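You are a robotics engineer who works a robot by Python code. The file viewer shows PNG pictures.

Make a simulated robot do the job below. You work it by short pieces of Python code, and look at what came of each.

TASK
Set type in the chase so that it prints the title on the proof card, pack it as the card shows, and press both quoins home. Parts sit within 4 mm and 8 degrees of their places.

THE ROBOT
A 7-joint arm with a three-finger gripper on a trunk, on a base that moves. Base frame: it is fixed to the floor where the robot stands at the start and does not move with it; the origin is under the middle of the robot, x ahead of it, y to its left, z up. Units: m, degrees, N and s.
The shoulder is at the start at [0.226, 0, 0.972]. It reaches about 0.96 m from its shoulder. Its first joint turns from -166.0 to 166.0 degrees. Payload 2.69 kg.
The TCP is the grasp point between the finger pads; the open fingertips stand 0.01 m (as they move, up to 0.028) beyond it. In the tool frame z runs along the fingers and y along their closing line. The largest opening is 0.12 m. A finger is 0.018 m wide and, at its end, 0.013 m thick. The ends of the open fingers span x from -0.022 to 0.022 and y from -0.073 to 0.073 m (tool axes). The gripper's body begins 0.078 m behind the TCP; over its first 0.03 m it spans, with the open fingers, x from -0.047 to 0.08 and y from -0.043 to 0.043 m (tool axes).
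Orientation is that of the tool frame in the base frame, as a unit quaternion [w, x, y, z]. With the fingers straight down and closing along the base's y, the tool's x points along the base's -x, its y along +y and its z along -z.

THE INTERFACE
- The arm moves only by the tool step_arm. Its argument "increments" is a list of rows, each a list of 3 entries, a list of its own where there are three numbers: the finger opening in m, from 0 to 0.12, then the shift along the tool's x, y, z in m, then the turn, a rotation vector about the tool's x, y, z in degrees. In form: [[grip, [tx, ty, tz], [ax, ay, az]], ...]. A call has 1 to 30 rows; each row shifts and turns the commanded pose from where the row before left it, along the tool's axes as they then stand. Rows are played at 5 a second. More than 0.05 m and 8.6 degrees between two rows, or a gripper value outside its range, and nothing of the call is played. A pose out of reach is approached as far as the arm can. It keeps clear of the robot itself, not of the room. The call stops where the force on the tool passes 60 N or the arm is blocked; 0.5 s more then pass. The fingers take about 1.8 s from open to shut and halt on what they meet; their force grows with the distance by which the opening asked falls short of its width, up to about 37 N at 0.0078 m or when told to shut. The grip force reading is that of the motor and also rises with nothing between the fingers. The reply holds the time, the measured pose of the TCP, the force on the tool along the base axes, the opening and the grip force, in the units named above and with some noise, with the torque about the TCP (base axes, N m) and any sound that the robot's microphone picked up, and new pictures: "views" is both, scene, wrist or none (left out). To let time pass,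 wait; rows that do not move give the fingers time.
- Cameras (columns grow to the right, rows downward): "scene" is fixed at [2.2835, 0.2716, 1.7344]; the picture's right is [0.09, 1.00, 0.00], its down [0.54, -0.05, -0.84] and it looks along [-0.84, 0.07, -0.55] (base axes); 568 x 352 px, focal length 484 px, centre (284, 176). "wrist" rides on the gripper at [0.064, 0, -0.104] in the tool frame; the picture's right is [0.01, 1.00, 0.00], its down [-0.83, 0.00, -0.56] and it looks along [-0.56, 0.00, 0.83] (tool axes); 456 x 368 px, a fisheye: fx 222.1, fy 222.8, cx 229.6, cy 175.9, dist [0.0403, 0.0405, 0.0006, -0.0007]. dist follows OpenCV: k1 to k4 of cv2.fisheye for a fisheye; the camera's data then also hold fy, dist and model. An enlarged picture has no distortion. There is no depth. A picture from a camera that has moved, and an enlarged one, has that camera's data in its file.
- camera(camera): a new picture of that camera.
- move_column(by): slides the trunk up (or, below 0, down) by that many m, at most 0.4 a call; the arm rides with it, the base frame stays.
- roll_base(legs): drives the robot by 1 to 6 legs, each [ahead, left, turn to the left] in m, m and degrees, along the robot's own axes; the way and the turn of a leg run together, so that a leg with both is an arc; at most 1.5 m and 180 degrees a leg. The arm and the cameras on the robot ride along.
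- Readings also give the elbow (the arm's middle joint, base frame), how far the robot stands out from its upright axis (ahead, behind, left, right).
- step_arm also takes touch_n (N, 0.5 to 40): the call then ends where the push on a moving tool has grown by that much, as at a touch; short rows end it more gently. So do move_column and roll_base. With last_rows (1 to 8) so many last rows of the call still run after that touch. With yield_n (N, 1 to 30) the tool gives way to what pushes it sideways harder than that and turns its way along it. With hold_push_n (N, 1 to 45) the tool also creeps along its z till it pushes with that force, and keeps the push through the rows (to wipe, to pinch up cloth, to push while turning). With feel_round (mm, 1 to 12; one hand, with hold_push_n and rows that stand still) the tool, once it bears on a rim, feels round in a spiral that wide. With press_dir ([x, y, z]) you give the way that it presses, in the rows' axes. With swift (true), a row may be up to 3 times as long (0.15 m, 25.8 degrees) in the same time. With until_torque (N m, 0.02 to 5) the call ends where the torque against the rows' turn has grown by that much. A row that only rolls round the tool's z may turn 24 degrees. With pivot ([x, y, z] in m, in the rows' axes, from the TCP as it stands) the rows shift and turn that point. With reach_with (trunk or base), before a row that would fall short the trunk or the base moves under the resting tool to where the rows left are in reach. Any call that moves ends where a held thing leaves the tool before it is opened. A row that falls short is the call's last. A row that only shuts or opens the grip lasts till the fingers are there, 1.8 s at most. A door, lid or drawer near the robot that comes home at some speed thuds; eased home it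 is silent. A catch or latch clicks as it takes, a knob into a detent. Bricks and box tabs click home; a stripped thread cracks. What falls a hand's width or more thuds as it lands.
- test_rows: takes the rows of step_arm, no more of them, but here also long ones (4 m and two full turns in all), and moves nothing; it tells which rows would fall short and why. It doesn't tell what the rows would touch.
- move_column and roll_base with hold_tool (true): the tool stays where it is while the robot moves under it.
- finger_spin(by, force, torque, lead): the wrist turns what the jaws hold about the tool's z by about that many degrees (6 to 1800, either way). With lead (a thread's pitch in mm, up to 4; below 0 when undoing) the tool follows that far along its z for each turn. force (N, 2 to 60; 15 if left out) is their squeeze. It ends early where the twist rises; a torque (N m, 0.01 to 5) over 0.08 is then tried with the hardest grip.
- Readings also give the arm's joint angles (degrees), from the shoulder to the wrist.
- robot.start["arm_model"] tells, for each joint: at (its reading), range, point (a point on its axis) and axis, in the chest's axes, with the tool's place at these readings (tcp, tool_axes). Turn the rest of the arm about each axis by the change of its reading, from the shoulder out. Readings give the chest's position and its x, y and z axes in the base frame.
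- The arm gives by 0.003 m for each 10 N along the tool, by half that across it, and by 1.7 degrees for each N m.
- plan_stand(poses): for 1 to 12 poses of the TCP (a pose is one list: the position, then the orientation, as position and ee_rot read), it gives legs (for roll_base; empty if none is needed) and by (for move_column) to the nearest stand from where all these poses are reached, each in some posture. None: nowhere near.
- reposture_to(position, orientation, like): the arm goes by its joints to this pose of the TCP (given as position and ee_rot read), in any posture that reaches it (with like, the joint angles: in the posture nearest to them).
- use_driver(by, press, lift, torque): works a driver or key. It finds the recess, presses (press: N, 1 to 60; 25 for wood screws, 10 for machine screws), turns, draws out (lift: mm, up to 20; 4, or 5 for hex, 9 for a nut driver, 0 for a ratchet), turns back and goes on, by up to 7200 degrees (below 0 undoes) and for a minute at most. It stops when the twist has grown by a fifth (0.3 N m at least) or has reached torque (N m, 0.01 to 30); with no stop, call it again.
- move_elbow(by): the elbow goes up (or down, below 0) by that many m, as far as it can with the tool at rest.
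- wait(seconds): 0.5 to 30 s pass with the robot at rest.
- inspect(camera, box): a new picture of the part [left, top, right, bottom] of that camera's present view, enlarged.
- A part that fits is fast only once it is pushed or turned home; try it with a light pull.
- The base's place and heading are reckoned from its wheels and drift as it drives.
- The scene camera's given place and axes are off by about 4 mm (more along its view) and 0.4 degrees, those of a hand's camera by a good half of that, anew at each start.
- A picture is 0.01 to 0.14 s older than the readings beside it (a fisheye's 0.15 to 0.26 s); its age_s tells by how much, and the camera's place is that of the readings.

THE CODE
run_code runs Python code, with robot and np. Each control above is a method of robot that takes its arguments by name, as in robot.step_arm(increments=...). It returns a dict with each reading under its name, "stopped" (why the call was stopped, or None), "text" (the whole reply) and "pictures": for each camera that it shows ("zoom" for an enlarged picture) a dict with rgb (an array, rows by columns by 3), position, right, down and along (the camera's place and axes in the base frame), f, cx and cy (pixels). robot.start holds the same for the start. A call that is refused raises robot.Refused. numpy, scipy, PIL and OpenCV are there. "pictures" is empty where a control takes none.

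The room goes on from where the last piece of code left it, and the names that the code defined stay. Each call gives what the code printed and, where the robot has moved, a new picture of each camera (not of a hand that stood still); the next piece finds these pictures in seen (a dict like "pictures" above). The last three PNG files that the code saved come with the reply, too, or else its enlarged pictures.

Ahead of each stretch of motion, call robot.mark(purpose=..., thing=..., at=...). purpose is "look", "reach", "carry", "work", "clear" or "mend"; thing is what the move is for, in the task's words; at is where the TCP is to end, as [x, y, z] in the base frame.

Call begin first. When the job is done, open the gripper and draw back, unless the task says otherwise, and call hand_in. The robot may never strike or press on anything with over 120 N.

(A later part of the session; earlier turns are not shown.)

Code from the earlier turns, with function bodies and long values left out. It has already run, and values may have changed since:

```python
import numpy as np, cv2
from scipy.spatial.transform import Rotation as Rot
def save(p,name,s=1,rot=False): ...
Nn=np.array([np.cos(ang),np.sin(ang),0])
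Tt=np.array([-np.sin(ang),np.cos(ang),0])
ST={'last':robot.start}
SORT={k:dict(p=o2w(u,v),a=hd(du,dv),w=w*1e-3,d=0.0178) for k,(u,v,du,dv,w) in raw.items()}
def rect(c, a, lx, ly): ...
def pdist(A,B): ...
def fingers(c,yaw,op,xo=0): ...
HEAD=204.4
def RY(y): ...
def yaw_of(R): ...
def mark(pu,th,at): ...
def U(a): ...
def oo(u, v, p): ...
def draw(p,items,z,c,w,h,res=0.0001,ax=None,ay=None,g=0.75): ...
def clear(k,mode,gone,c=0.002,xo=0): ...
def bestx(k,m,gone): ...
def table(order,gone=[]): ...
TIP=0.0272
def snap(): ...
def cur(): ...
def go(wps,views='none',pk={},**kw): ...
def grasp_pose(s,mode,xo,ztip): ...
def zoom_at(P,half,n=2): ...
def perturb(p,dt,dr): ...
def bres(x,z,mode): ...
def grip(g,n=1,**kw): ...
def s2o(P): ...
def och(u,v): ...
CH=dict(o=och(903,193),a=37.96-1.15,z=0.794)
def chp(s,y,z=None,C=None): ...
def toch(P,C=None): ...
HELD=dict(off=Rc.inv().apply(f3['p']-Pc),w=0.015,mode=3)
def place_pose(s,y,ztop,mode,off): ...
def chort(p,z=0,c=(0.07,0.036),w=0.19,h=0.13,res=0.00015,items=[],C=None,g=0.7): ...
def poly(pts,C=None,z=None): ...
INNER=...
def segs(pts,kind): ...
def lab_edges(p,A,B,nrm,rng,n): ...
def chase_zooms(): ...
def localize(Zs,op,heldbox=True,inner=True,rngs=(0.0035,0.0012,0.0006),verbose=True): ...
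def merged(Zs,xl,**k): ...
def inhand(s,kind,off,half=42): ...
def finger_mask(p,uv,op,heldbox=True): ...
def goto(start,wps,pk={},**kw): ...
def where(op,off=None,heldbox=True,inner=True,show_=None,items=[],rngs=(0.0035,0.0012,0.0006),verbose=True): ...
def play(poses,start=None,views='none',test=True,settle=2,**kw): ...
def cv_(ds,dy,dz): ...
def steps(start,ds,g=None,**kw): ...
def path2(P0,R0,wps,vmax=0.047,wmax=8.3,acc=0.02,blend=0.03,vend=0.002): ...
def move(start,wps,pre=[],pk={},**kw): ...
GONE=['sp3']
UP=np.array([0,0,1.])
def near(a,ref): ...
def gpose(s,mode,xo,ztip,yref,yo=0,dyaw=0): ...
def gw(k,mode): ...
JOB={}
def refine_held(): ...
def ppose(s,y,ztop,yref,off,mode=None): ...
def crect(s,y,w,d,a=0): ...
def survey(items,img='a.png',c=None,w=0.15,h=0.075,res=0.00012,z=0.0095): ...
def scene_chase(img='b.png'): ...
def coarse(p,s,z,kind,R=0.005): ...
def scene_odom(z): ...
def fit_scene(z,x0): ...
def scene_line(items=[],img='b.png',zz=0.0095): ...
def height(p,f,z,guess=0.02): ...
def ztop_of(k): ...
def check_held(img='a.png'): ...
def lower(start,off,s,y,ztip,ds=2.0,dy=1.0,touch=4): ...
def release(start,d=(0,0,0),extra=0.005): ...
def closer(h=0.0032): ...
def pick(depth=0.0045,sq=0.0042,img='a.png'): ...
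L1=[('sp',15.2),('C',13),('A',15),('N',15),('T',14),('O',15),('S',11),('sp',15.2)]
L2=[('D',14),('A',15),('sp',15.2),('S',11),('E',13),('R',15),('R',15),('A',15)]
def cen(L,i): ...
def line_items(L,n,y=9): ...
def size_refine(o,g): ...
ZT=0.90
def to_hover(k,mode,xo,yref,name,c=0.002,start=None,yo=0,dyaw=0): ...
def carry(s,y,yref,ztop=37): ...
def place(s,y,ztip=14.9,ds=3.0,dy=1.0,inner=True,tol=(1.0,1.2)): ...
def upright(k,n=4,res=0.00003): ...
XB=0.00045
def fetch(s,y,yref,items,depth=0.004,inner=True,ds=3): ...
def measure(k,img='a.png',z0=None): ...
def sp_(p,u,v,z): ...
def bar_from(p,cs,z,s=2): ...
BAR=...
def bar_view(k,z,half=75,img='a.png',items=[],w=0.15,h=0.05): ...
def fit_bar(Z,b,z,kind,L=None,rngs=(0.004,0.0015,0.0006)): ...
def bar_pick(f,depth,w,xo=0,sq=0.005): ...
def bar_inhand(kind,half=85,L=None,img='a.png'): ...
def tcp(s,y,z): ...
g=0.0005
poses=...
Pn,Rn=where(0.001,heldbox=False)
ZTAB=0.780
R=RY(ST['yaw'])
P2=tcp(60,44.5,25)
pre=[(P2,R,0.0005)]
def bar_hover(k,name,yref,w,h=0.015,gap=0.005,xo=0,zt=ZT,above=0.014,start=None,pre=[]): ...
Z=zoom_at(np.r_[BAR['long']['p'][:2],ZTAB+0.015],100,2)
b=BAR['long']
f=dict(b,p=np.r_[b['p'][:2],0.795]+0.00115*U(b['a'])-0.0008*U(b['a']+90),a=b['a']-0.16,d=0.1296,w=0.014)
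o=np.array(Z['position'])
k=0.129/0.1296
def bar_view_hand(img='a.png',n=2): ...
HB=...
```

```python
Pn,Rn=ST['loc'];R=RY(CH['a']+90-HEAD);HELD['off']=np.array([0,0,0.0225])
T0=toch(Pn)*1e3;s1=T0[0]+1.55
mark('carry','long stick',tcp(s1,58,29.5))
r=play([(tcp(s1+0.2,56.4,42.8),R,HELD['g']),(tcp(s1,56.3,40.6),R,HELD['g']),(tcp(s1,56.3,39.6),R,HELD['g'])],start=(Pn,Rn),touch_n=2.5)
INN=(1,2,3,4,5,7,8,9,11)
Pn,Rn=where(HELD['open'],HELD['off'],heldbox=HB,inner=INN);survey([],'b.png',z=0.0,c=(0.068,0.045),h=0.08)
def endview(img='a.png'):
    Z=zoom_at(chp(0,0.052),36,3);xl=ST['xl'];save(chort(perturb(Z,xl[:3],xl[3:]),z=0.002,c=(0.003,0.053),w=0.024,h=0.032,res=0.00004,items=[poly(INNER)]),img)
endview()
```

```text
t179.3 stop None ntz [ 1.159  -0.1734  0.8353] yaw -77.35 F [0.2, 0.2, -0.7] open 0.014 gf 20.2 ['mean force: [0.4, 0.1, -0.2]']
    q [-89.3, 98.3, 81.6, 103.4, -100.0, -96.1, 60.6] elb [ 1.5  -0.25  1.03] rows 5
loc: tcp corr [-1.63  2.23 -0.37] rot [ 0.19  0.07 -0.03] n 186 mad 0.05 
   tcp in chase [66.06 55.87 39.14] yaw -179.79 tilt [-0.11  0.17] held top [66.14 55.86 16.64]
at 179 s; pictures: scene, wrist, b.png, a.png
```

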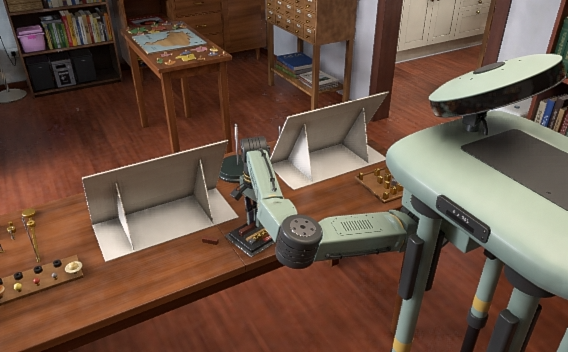

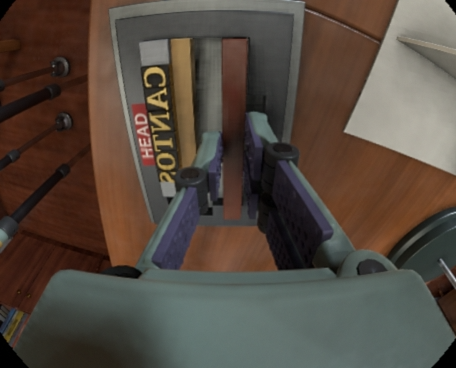

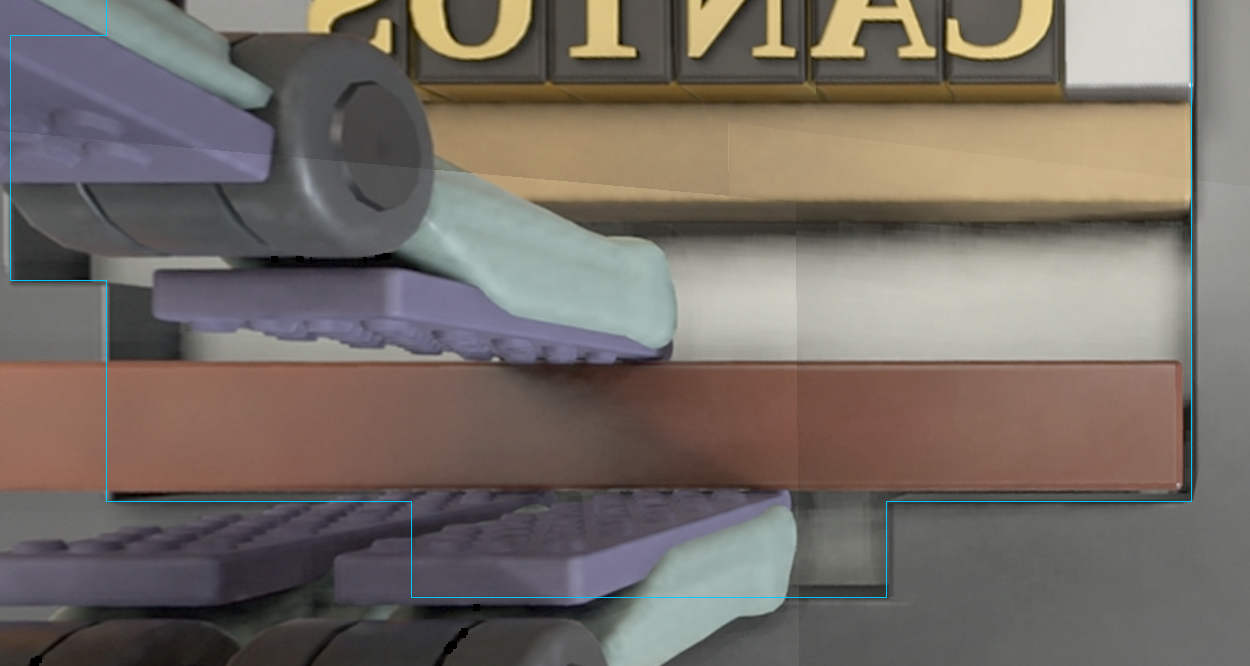

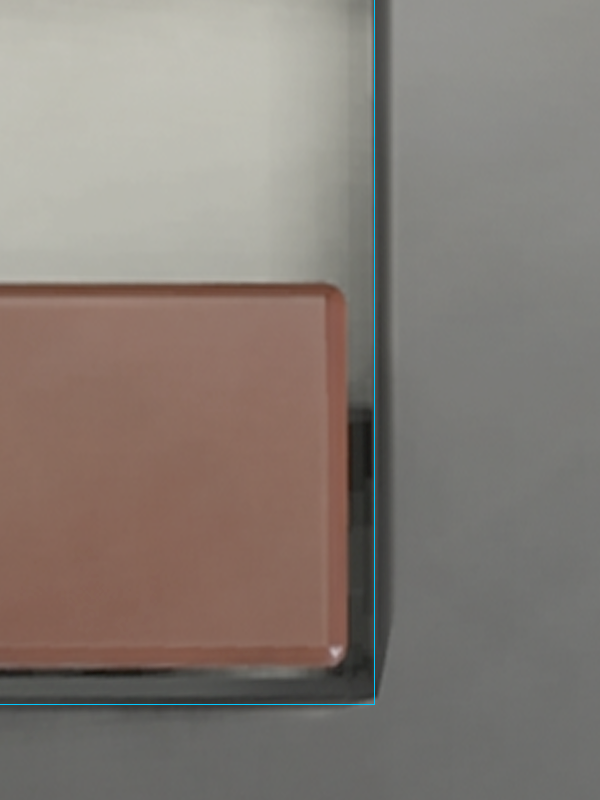

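```python
T0=toch(Pn)*1e3;s1=T0[0]-0.6;R=Rn
R=Rot.from_euler('z',-0.15,degrees=True)*Rn
poses=[(tcp(s1,T0[1]+0.3,z),R,HELD['g']) for z in(38.6,37.4,36,34,31.5,29.8)]+[(tcp(s1,57.5,29.3),R,HELD['g']),(tcp(s1,58.4,29.2),R,HELD['g'])]
r=play(poses,start=(Pn,Rn),touch_n=2.5)
Pn,Rn=where(HELD['open'],HELD['off'],heldbox=HB,inner=INN);survey([],'b.png',z=0.006,c=(0.068,0.045),h=0.08);print(r['ft_torque'])
```

```text
t181.8 stop stopped in row 10: the force on the tool changed by as much as was asked; the commanded pose now lies on the row's line, as far along as the tool got ntz [ 1.1557 -0.1776  0.8259] yaw -77.51 F [1.3, 0.7, -0.8] open 0.014 gf 20.5 ['mean force: [1.56, 1.4, -1.19]']
    q [-89.2, 98.5, 82.9, 103.1, -99.9, -94.9, 60.9] elb [ 1.51 -0.25  1.02] rows 10
loc: tcp corr [ 0.9   0.31 -0.86] rot [ 0.07 -0.01  0.09] n 177 mad 0.05 
   tcp in chase [65.18 58.03 29.26] yaw -179.83 tilt [-0.17  0.07] held top [65.24 58.07  6.76]
[-0.01, -0.03, 0.0]
at 182 s; pictures: scene, wrist, b.png
```

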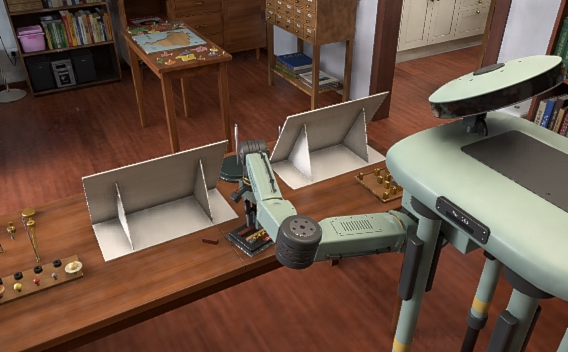

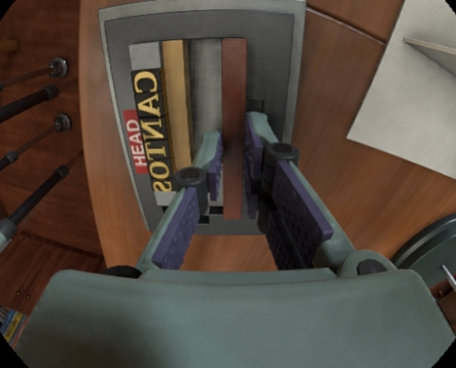

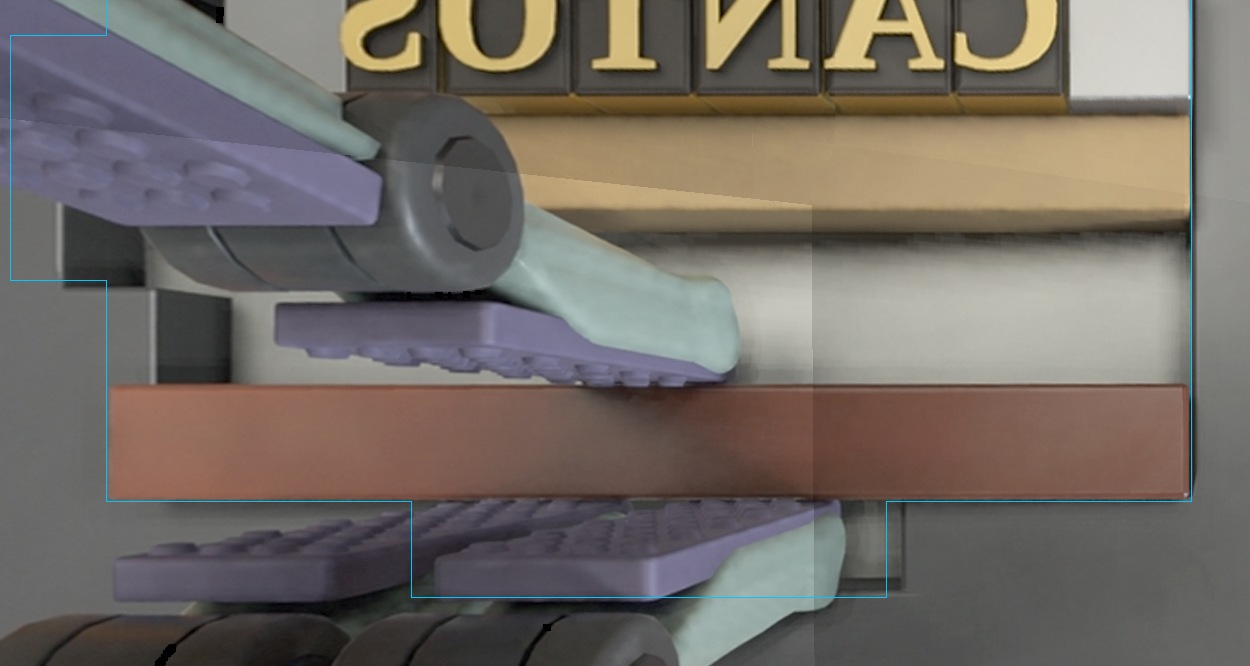

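```python
print(GONE)
table(['D','A2','sp2','S1','E','R2','R1','A3'],GONE);print();table(['A3','sp2'],GONE+['D'])
s=SORT['sp2']
for m in range(4):
    for dy in(-8,-4,0,4,8):
        best=max((min(pdist(F,rect(o['p'],o['a'],o['d'],o['w'])) for F in fingers(s['p'],s['a']-90+90*m+dy,gw('sp2',m)+0.0036+abs(dy)*0.0003,x) for j,o in SORT.items() if j not in GONE+['D','sp2']),x) for x in((-.0015,0,.0015) if m%2==0 else(-.003,-.002,0,.002,.003)))
        if best[0]>-0.001: print(m,dy,np.round(np.array(best)*1e3,1))
```

```text
['sp3', 'C', 'A1', 'N', 'T', 'O', 'S2', 'sp1']
D    [1.221 0.353] m0 yaw  168  -0.6 x 0.5 U   | m1 yaw -102   5.9 x-1.2 sp2 | m2 yaw  -12  -2.0 x 0.0 U   | m3 yaw   78   2.4 x 2.5 U  
A2   [1.171 0.458] m0 yaw -105  -5.6 x 0.0 A3  | m1 yaw  -15   5.3 x-1.2 M   | m2 yaw   75  -3.0 x 1.0 A3  | m3 yaw  165   3.3 x 2.5 A3 
sp2  [1.183 0.36 ] m0 yaw  130   0.9 x-1.0 G   | m1 yaw -140  -3.8 x-2.5 G   | m2 yaw  -50  -6.8 x 1.0 G   | m3 yaw   40   0.3 x 2.5 P  
S1   [1.094 0.281] m0 yaw -112   6.0 x 0.0 E   | m1 yaw  -22   6.0 x 0.0 F   | m2 yaw   68   6.0 x 0.0 F   | m3 yaw  158   6.0 x 0.0 F  
E    [1.103 0.348] m0 yaw -176   6.0 x 0.0 B   | m1 yaw  -86   6.0 x 0.0 F   | m2 yaw    4   6.0 x 0.0 F   | m3 yaw   94   6.0 x 0.0 F  
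R2   [1.233 0.279] m0 yaw -158   6.0 x 0.0 U   | m1 yaw  -68   6.0 x 0.0 U   | m2 yaw   22   6.0 x 0.0 U   | m3 yaw  112   6.0 x 0.0 U  
R1   [1.101 0.445] m0 yaw    8   6.0 x 0.0 M   | m1 yaw   98   6.0 x 0.0 M   | m2 yaw -172   6.0 x 0.0 B   | m3 yaw  -82   6.0 x 0.0 M  
A3   [1.202 0.455] m0 yaw  -62   6.0 x 0.0 M   | m1 yaw   28   6.0 x 0.0 M   | m2 yaw  118   6.0 x 0.0 M   | m3 yaw -152   6.0 x 0.0 M  

A3   [1.202 0.455] m0 yaw  -62 -10.8 x 0.0 A2  | m1 yaw   28   5.9 x 2.5 A2  | m2 yaw  118  -1.8 x-1.0 A2  | m3 yaw -152  -6.4 x-2.5 A2 
sp2  [1.183 0.36 ] m0 yaw  130   0.9 x-1.0 G   | m1 yaw -140  -3.8 x-2.5 G   | m2 yaw  -50  -6.8 x 1.0 G   | m3 yaw   40   0.3 x 2.5 P  
0 -8 [-0.6 -1.5]
0 -4 [ 0.4 -1.5]
0 0 [ 1.4 -1.5]
0 4 [ 2.8 -1.5]
0 8 [ 4.4 -1.5]
1 -8 [-0.4 -3. ]
3 -8 [-0.1  3. ]
3 -4 [0.4 3. ]
3 0 [1. 3.]
3 4 [0.8 3. ]
3 8 [0.9 3. ]
at 182 s; pictures: none, as the robot has not moved
```

```python
INN=(1,2,3,4,5,7,8,9)
r=release(ST['loc'])
r=to_hover('D',1,-0.001,-102,'letter D')
f=measure('D')
BASE=line_items(L1,8)+[crect(56.6,24.1,113,12),crect(65.1,58.2,129,14)]
p=scene_line(BASE,zz=0.0045)
```

```text
t182.5 stop None ntz [ 1.1556 -0.1777  0.826 ] yaw -77.50 F [0.1, -0.4, -0.4] open 0.0187 gf 0.1 ['mean force: [0.4, 0.32, -0.19]']
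    q [-89.2, 98.5, 82.9, 103.1, -99.9, -94.9, 60.9] elb [ 1.51 -0.25  1.02] rows 1
t186.9 stop None ntz [1.2211 0.3566 0.8444] yaw -101.88 F [0.3, -0.2, 0.8] open 0.0187 gf 0.0 ['mean force: [0.15, -0.06, -0.2]']
    q [-26.3, 104.4, 81.1, 117.4, -106.9, -91.2, 7.9] elb [ 1.23 -0.01  1.06] rows 21
meas D shift [-0.84 -0.09] da -0.07 w13.88 d17.84 [14, 9, 14, 14] z map 0.8058 (11, sd 0.0023) size 0.8053; tips above top 11.6 ['D', 'B', 'F', 'G', 'P', 'U']
   clearance [5.8, 8.1, 8.6]
at 187 s; pictures: scene, wrist, a.png, b.png
```

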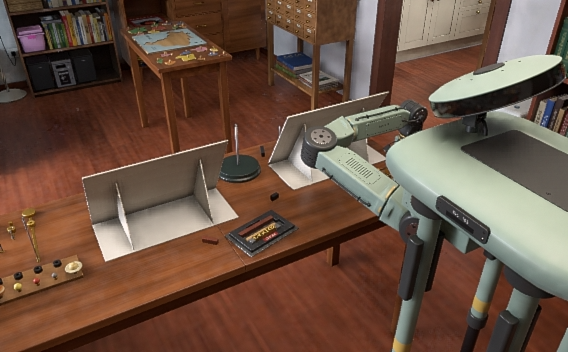

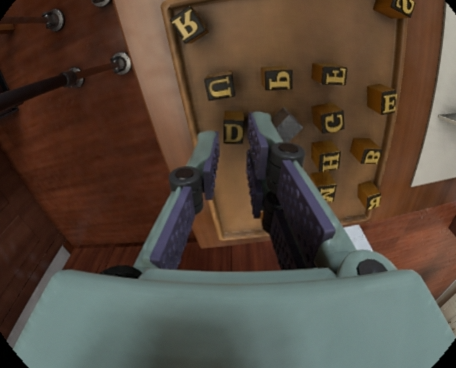

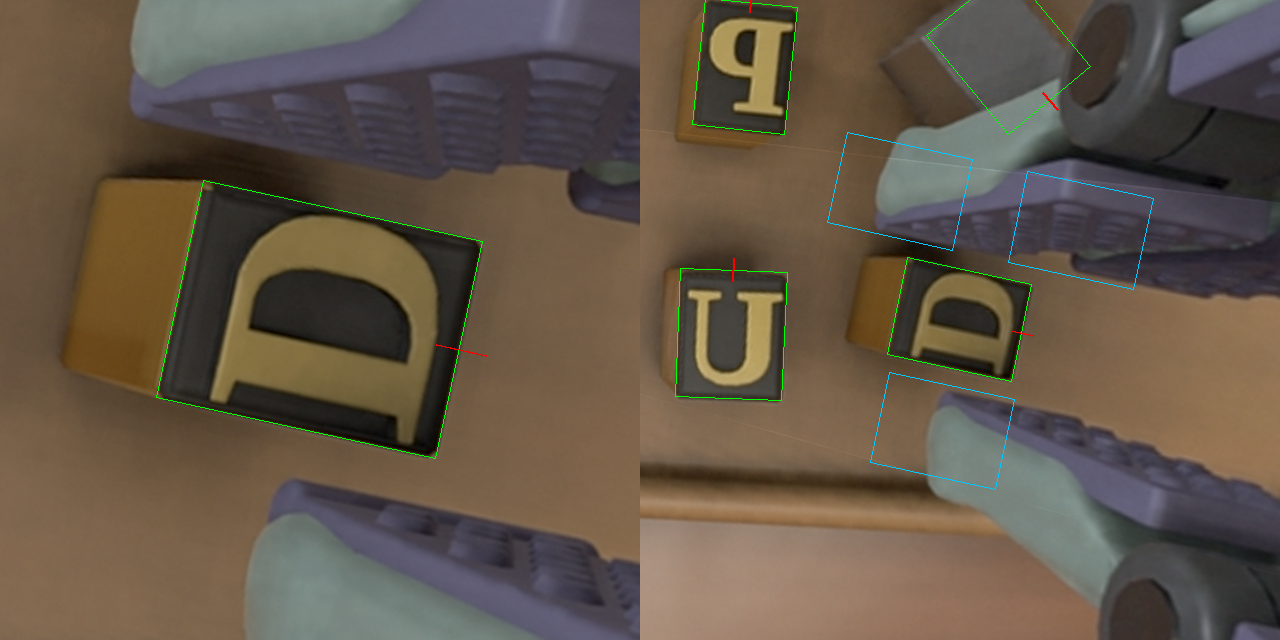

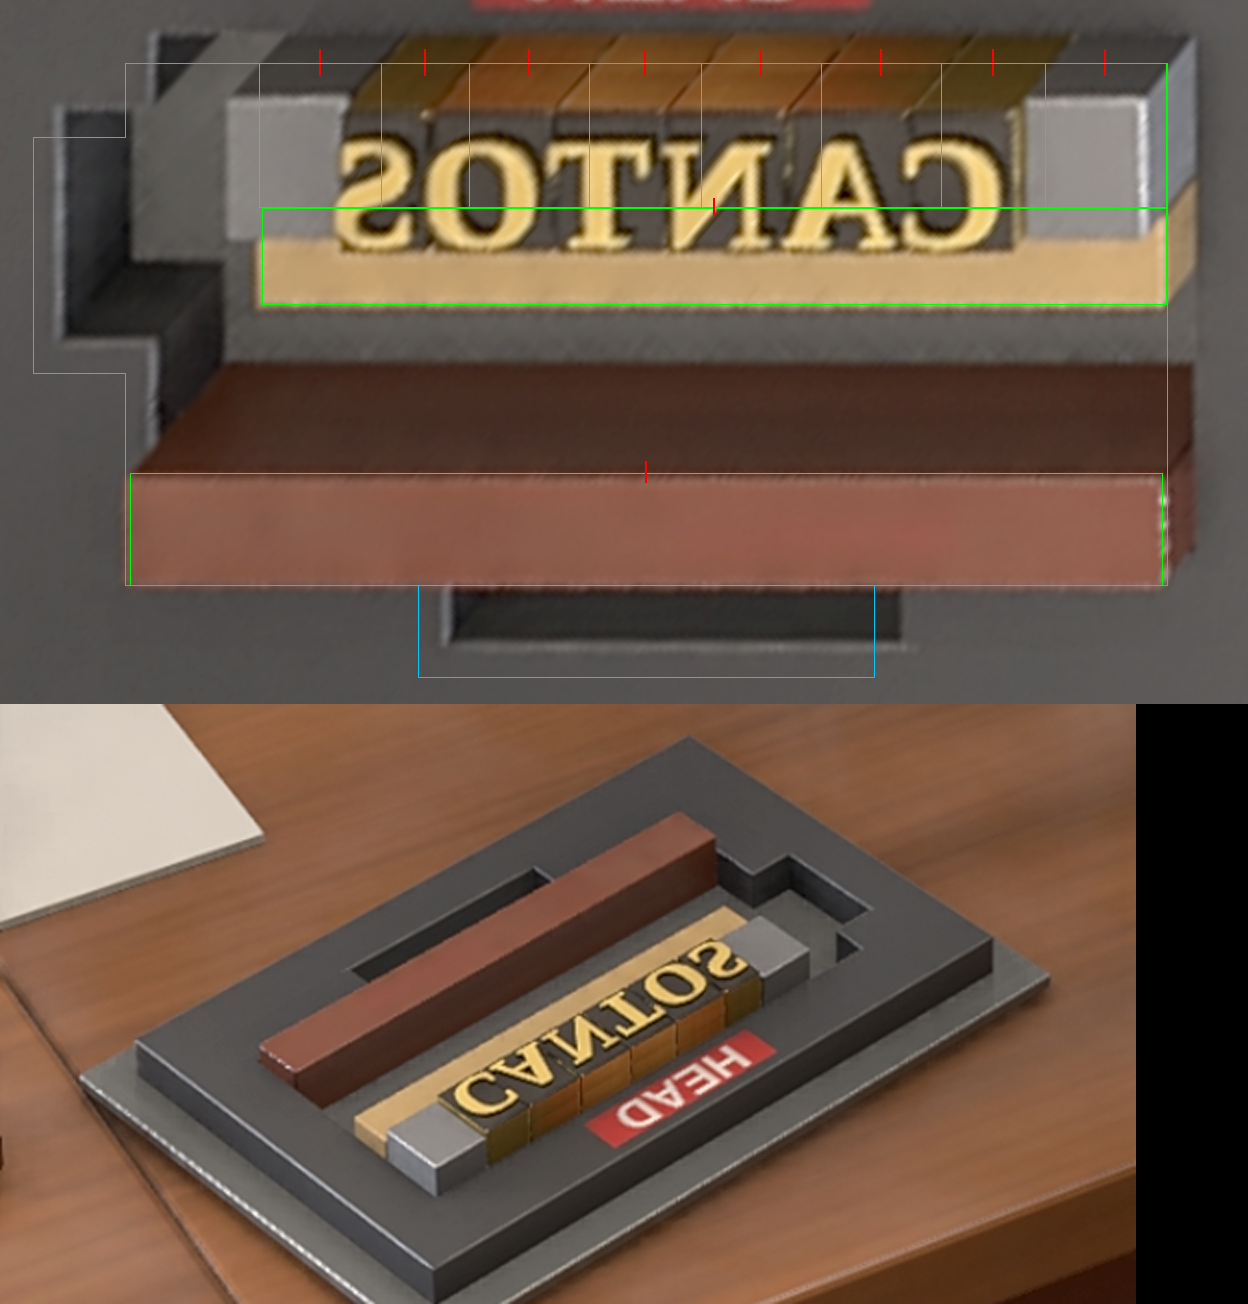

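```python
def fetch(s,y,yref,items,depth=0.004,ds=3):
    ok=pick(depth=depth);print(ok)
    if ok:
        HELD['off']=HELD['off']+[XB,0,0]
        r=carry(s+ds,y,yref);check_held()
        where(HELD['open'],HELD['off'],inner=INN)
        survey(items,'b.png',z=0.0045,c=(0.068,0.034),h=0.08)
    return ok
JOB['xo']=0.0015
fetch(cen(L2,0),40.7,-167,BASE[8:],ds=2.2)
```

```text
t188.3 stop None ntz [1.2217 0.3502 0.8277] yaw -102.41 F [0.8, -0.1, 0.4] open 0.0187 gf 0.1 []
    q [-27.2, 103.0, 82.5, 118.6, -105.1, -90.4, 8.4] elb [ 1.23 -0.01  1.05] rows 6
t189.3 stop None F [0.0, -0.3, 0.4] T [0.05, 0.0, -0.02] open 0.0141 gf 16.8 []
in hand [-2.02 -0.   23.2 ] da -0.12 w 13.88 d 17.86 [14, 3, 14, 0] 0.0
   refined [-1.99  0.   23.15] depth 4.1
True
t193.8 stop None ntz [ 1.1787 -0.2285  0.8558] yaw -167.47 F [-0.3, -0.1, -0.1] open 0.0141 gf 17.2 ['mean force: [-0.21, -0.02, -0.82]']
    q [-93.3, 99.5, 80.0, 98.7, -101.0, -98.6, 158.8] elb [ 1.54 -0.25  1.03] rows 22
   slip 0.10 mm (14)
loc: tcp corr [ 1.07 -0.56 -1.52] rot [-0.09 -0.08 -0.05] n 200 mad 0.03 
   tcp in chase [10.73 45.68 58.44] yaw 90.07 tilt [0.31 0.  ] held top [10.66 44.04 35.3 ]
at 194 s; pictures: scene, wrist, a.png, b.png
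```

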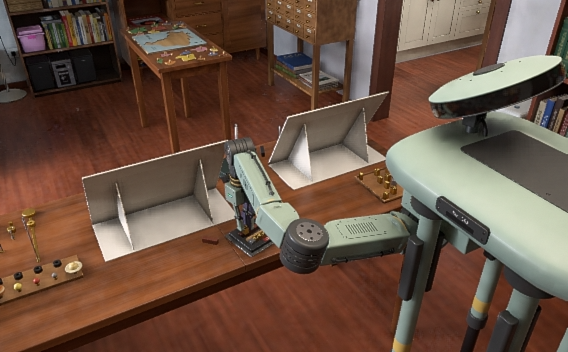

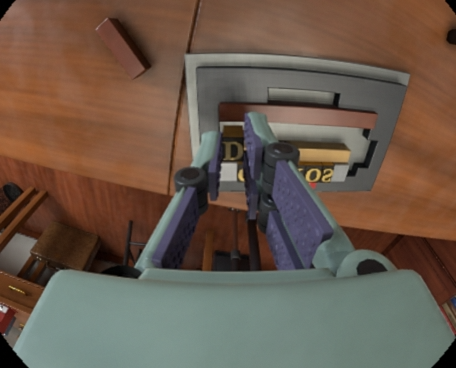

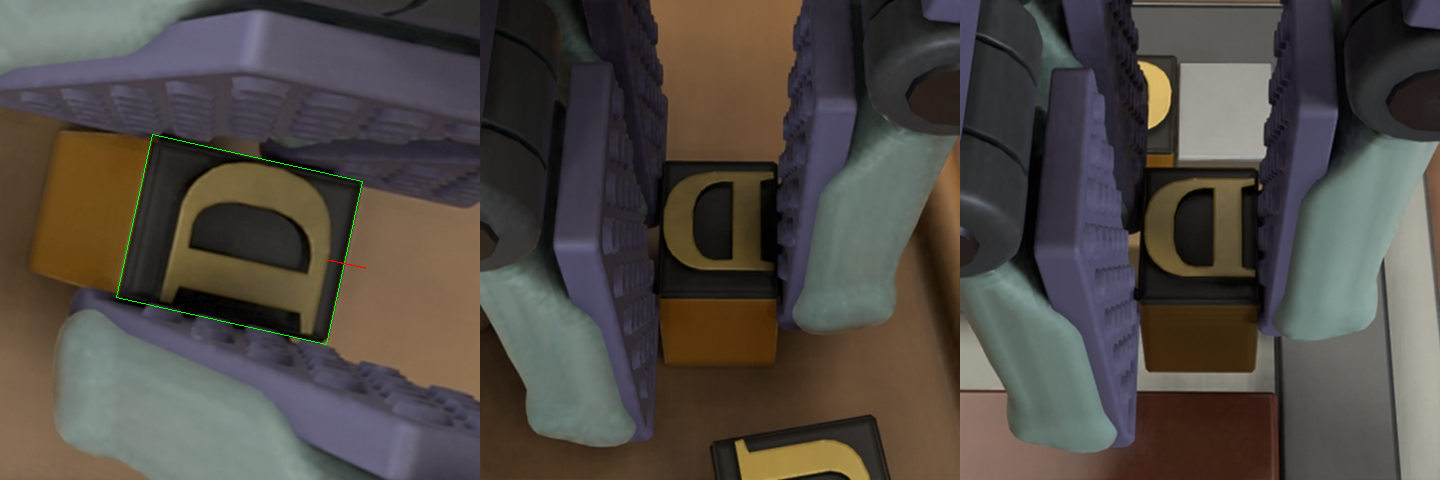

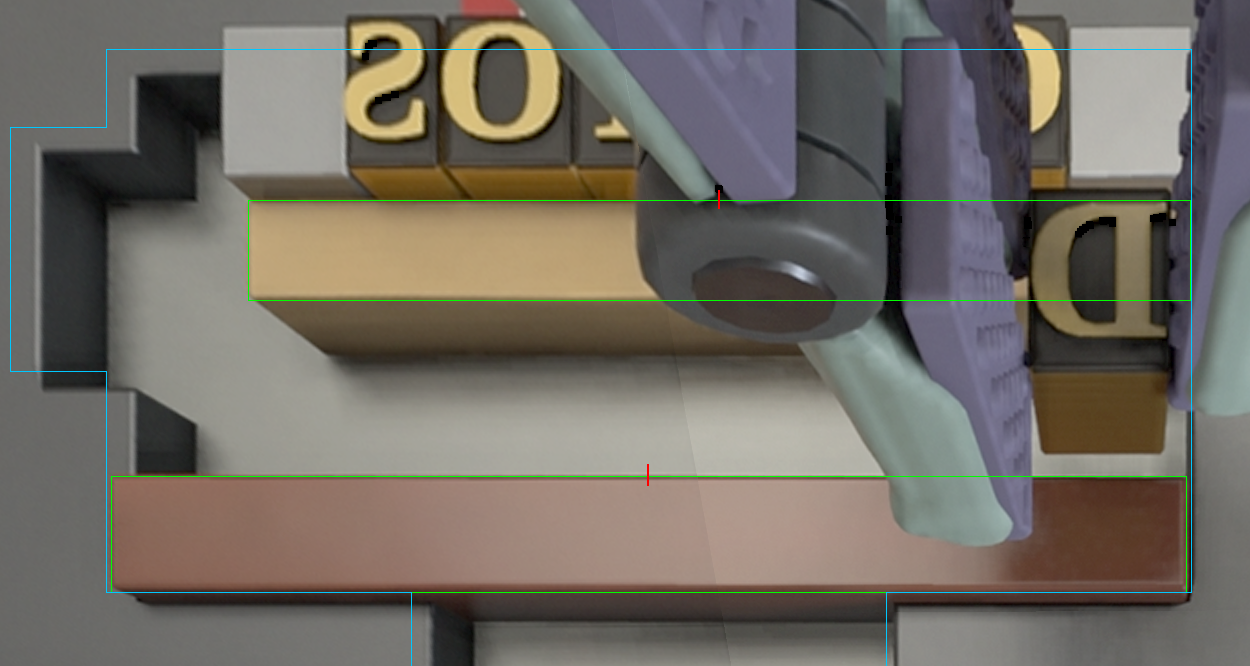

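```python
def place(s,y,ztip=14.9,ds=3.0,dy=1.0,tol=(1.0,1.2)):
    off=HELD['off'];r=lower(ST['loc'],off,s,y,ztip,ds=ds,dy=dy,touch=3.5)
    Pn,Rn=where(HELD['open'],off,inner=INN);h=toch(Pn+Rn.apply(off))*1e3
    Z=zoom_at(Pn+Rn.apply(off),60,1);ST['Zp']=Z
    good=r['stopped'] is None and abs(h[0]-s-0.2)<tol[0] and abs(h[1]-y)<tol[1] and abs(r['wrist_force'][2])<2.2
    save(Z,'c.png',1.5,True)
    if not good: print('NOT as planned')
    return good
Y2=39.9
def items2(n): return BASE[8:]+line_items(L2,n,39.1)
if place(cen(L2,0)-0.1,40.1,ztip=8.3,ds=2.2,dy=0.7):
    r=release(ST['loc'])
    r=to_hover('A2',1,-0.001,-15,'letter A')
    f=measure('A2')
    p=scene_line(items2(1),zz=0.01)
```

```text
t196.0 stop None ntz [ 1.1835 -0.2303  0.8329] yaw -167.86 F [0.0, 0.5, -1.2] open 0.0141 gf 16.6 ['mean force: [0.16, 0.24, -0.26]']
    q [-94.5, 97.1, 81.2, 100.3, -98.9, -97.2, 159.4] elb [ 1.54 -0.25  1.02] rows 10
loc: tcp corr [ 0.42 -0.01 -0.84] rot [-0.13  0.05 -0.08] n 216 mad 0.04 
   tcp in chase [ 7.26 41.88 36.22] yaw 89.65 tilt [-0.2   0.03] held top [ 7.31 40.39 13.07]
t196.6 stop None ntz [ 1.1834 -0.2303  0.8329] yaw -167.86 F [-0.2, -0.2, -0.3] open 0.0182 gf 0.0 ['mean force: [0.06, -0.02, 0.36]']
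    q [-94.5, 97.1, 81.2, 100.3, -98.9, -97.2, 159.4] elb [ 1.54 -0.25  1.02] rows 1
t202.3 stop None ntz [1.1694 0.4585 0.8453] yaw -15.36 F [0.1, -0.5, -0.2] open 0.0182 gf 0.0 ['mean force: [-0.03, 0.34, -0.49]']
    q [-9.2, 107.1, 88.5, 95.8, -107.1, -89.5, -73.1] elb [1.21 0.1  1.07] rows 28
meas A2 shift [-1.47 -0.94] da -0.07 w14.59 d17.87 [14, 13, 14, 12] z map 0.8051 (5, sd 0.0006) size 0.8052; tips above top 13.0 ['A2', 'E', 'G', 'A3']
   clearance [5.6, 6.8]
at 202 s; pictures: scene, wrist, c.png, a.png, b.png
```

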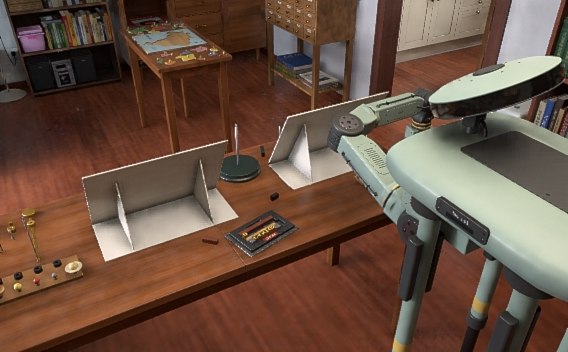

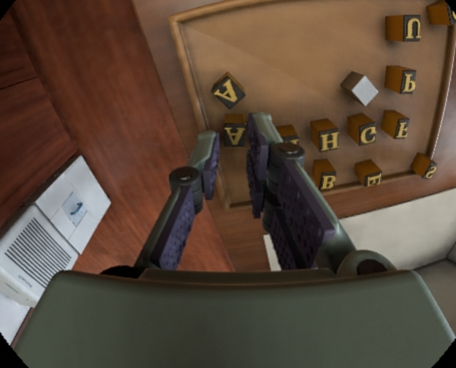

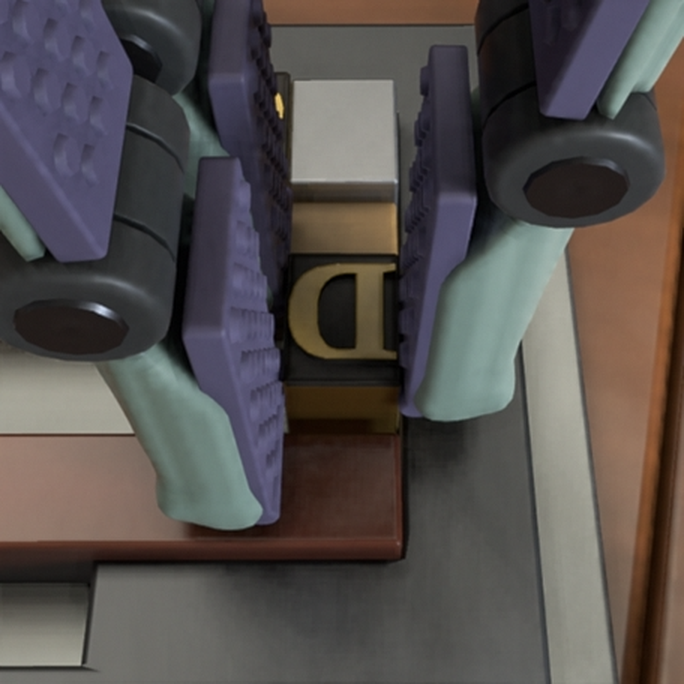

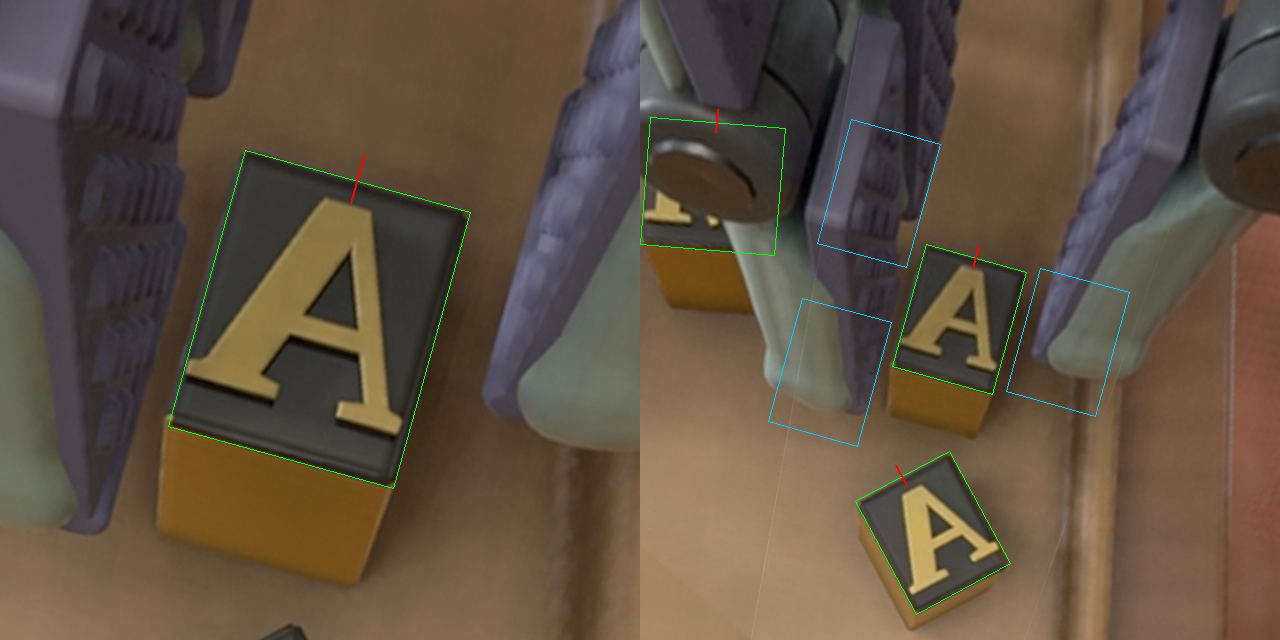

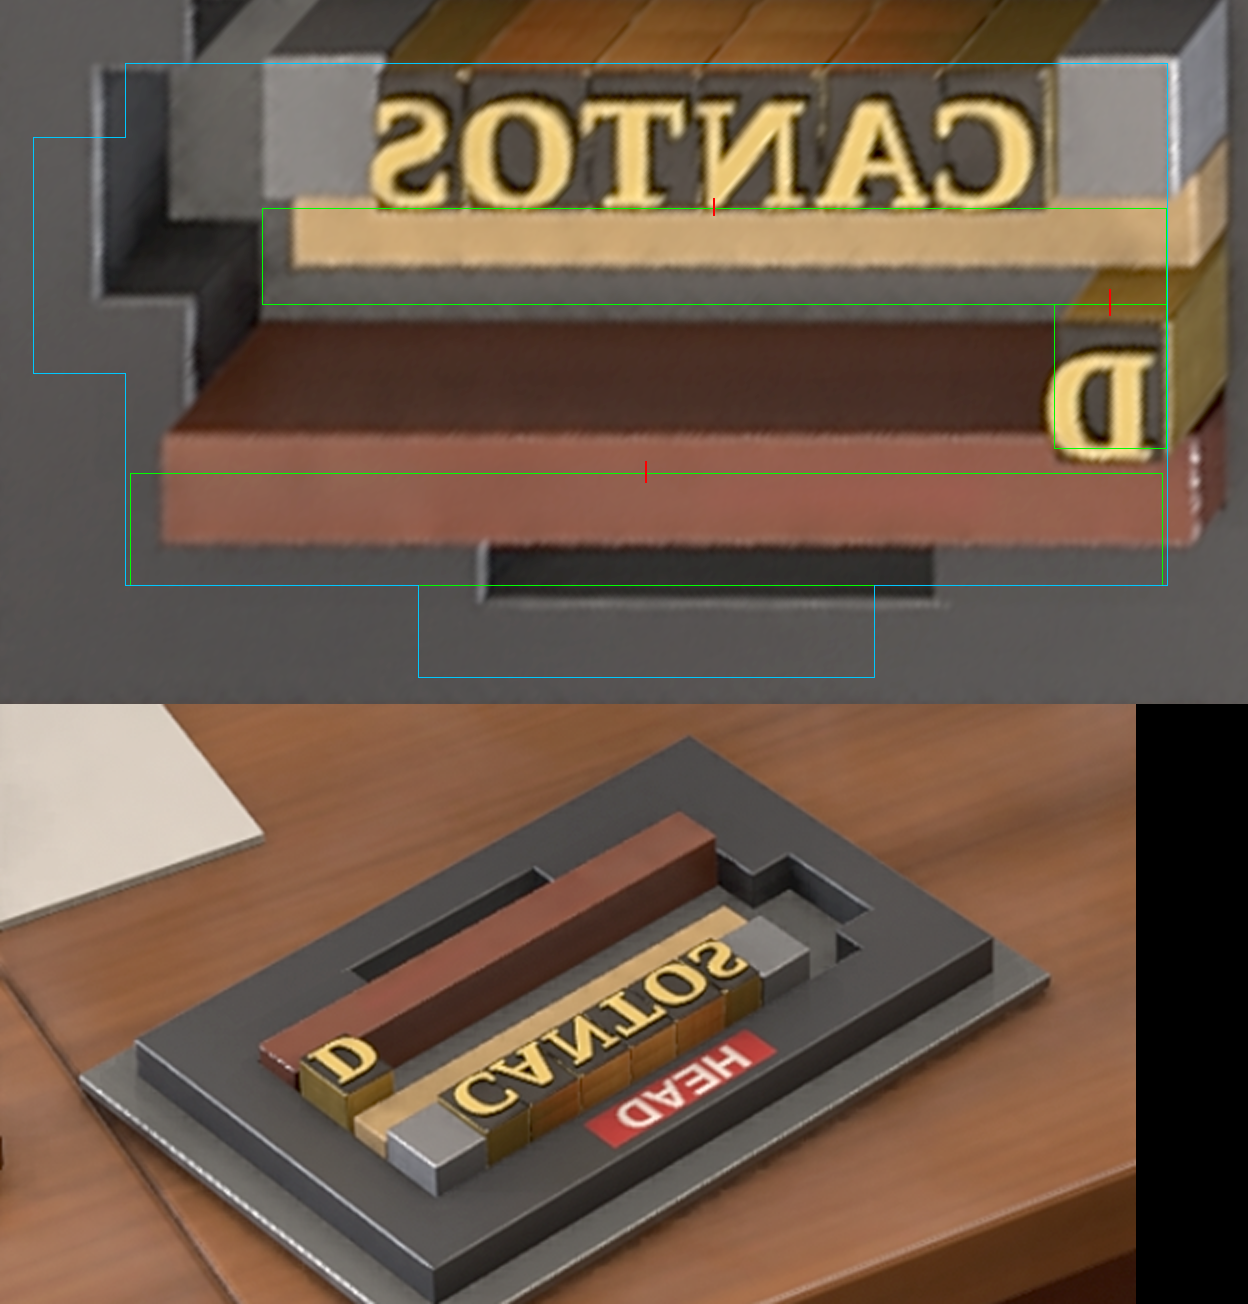

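```python
fetch(cen(L2,1),40.7,-167,items2(1))
```

```text
t203.7 stop None ntz [1.168  0.4574 0.8276] yaw -15.30 F [0.7, -0.2, 0.4] open 0.0182 gf 0.1 []
    q [-9.1, 106.2, 90.4, 96.0, -106.4, -88.0, -73.0] elb [1.21 0.1  1.07] rows 6
t204.9 stop None F [0.7, 0.5, 0.3] T [0.0, 0.0, -0.01] open 0.0153 gf 18.3 []
in hand [ 1.84 -0.27 23.2 ] da 0.45 w 14.59 d 17.85 [14, 5, 14, 0] 0.0
   refined [ 1.81  0.   23.27] depth 3.9
True
t210.6 stop None ntz [ 1.1825 -0.2125  0.8572] yaw -167.48 F [-1.2, 1.4, -1.4] open 0.0153 gf 18.4 ['mean force: [-0.03, -0.2, -0.57]']
    q [-93.6, 97.8, 78.2, 101.5, -100.3, -99.7, 156.1] elb [ 1.53 -0.25  1.02] rows 28
   slip -0.05 mm (14)
loc: tcp corr [-0.26  0.76 -1.15] rot [ 0.15 -0.07  0.08] n 243 mad 0.10 
   tcp in chase [24.24 39.85 60.26] yaw 90.18 tilt [-0.18  0.34] held top [24.39 42.09 36.99]
at 211 s; pictures: scene, wrist, a.png, b.png
```

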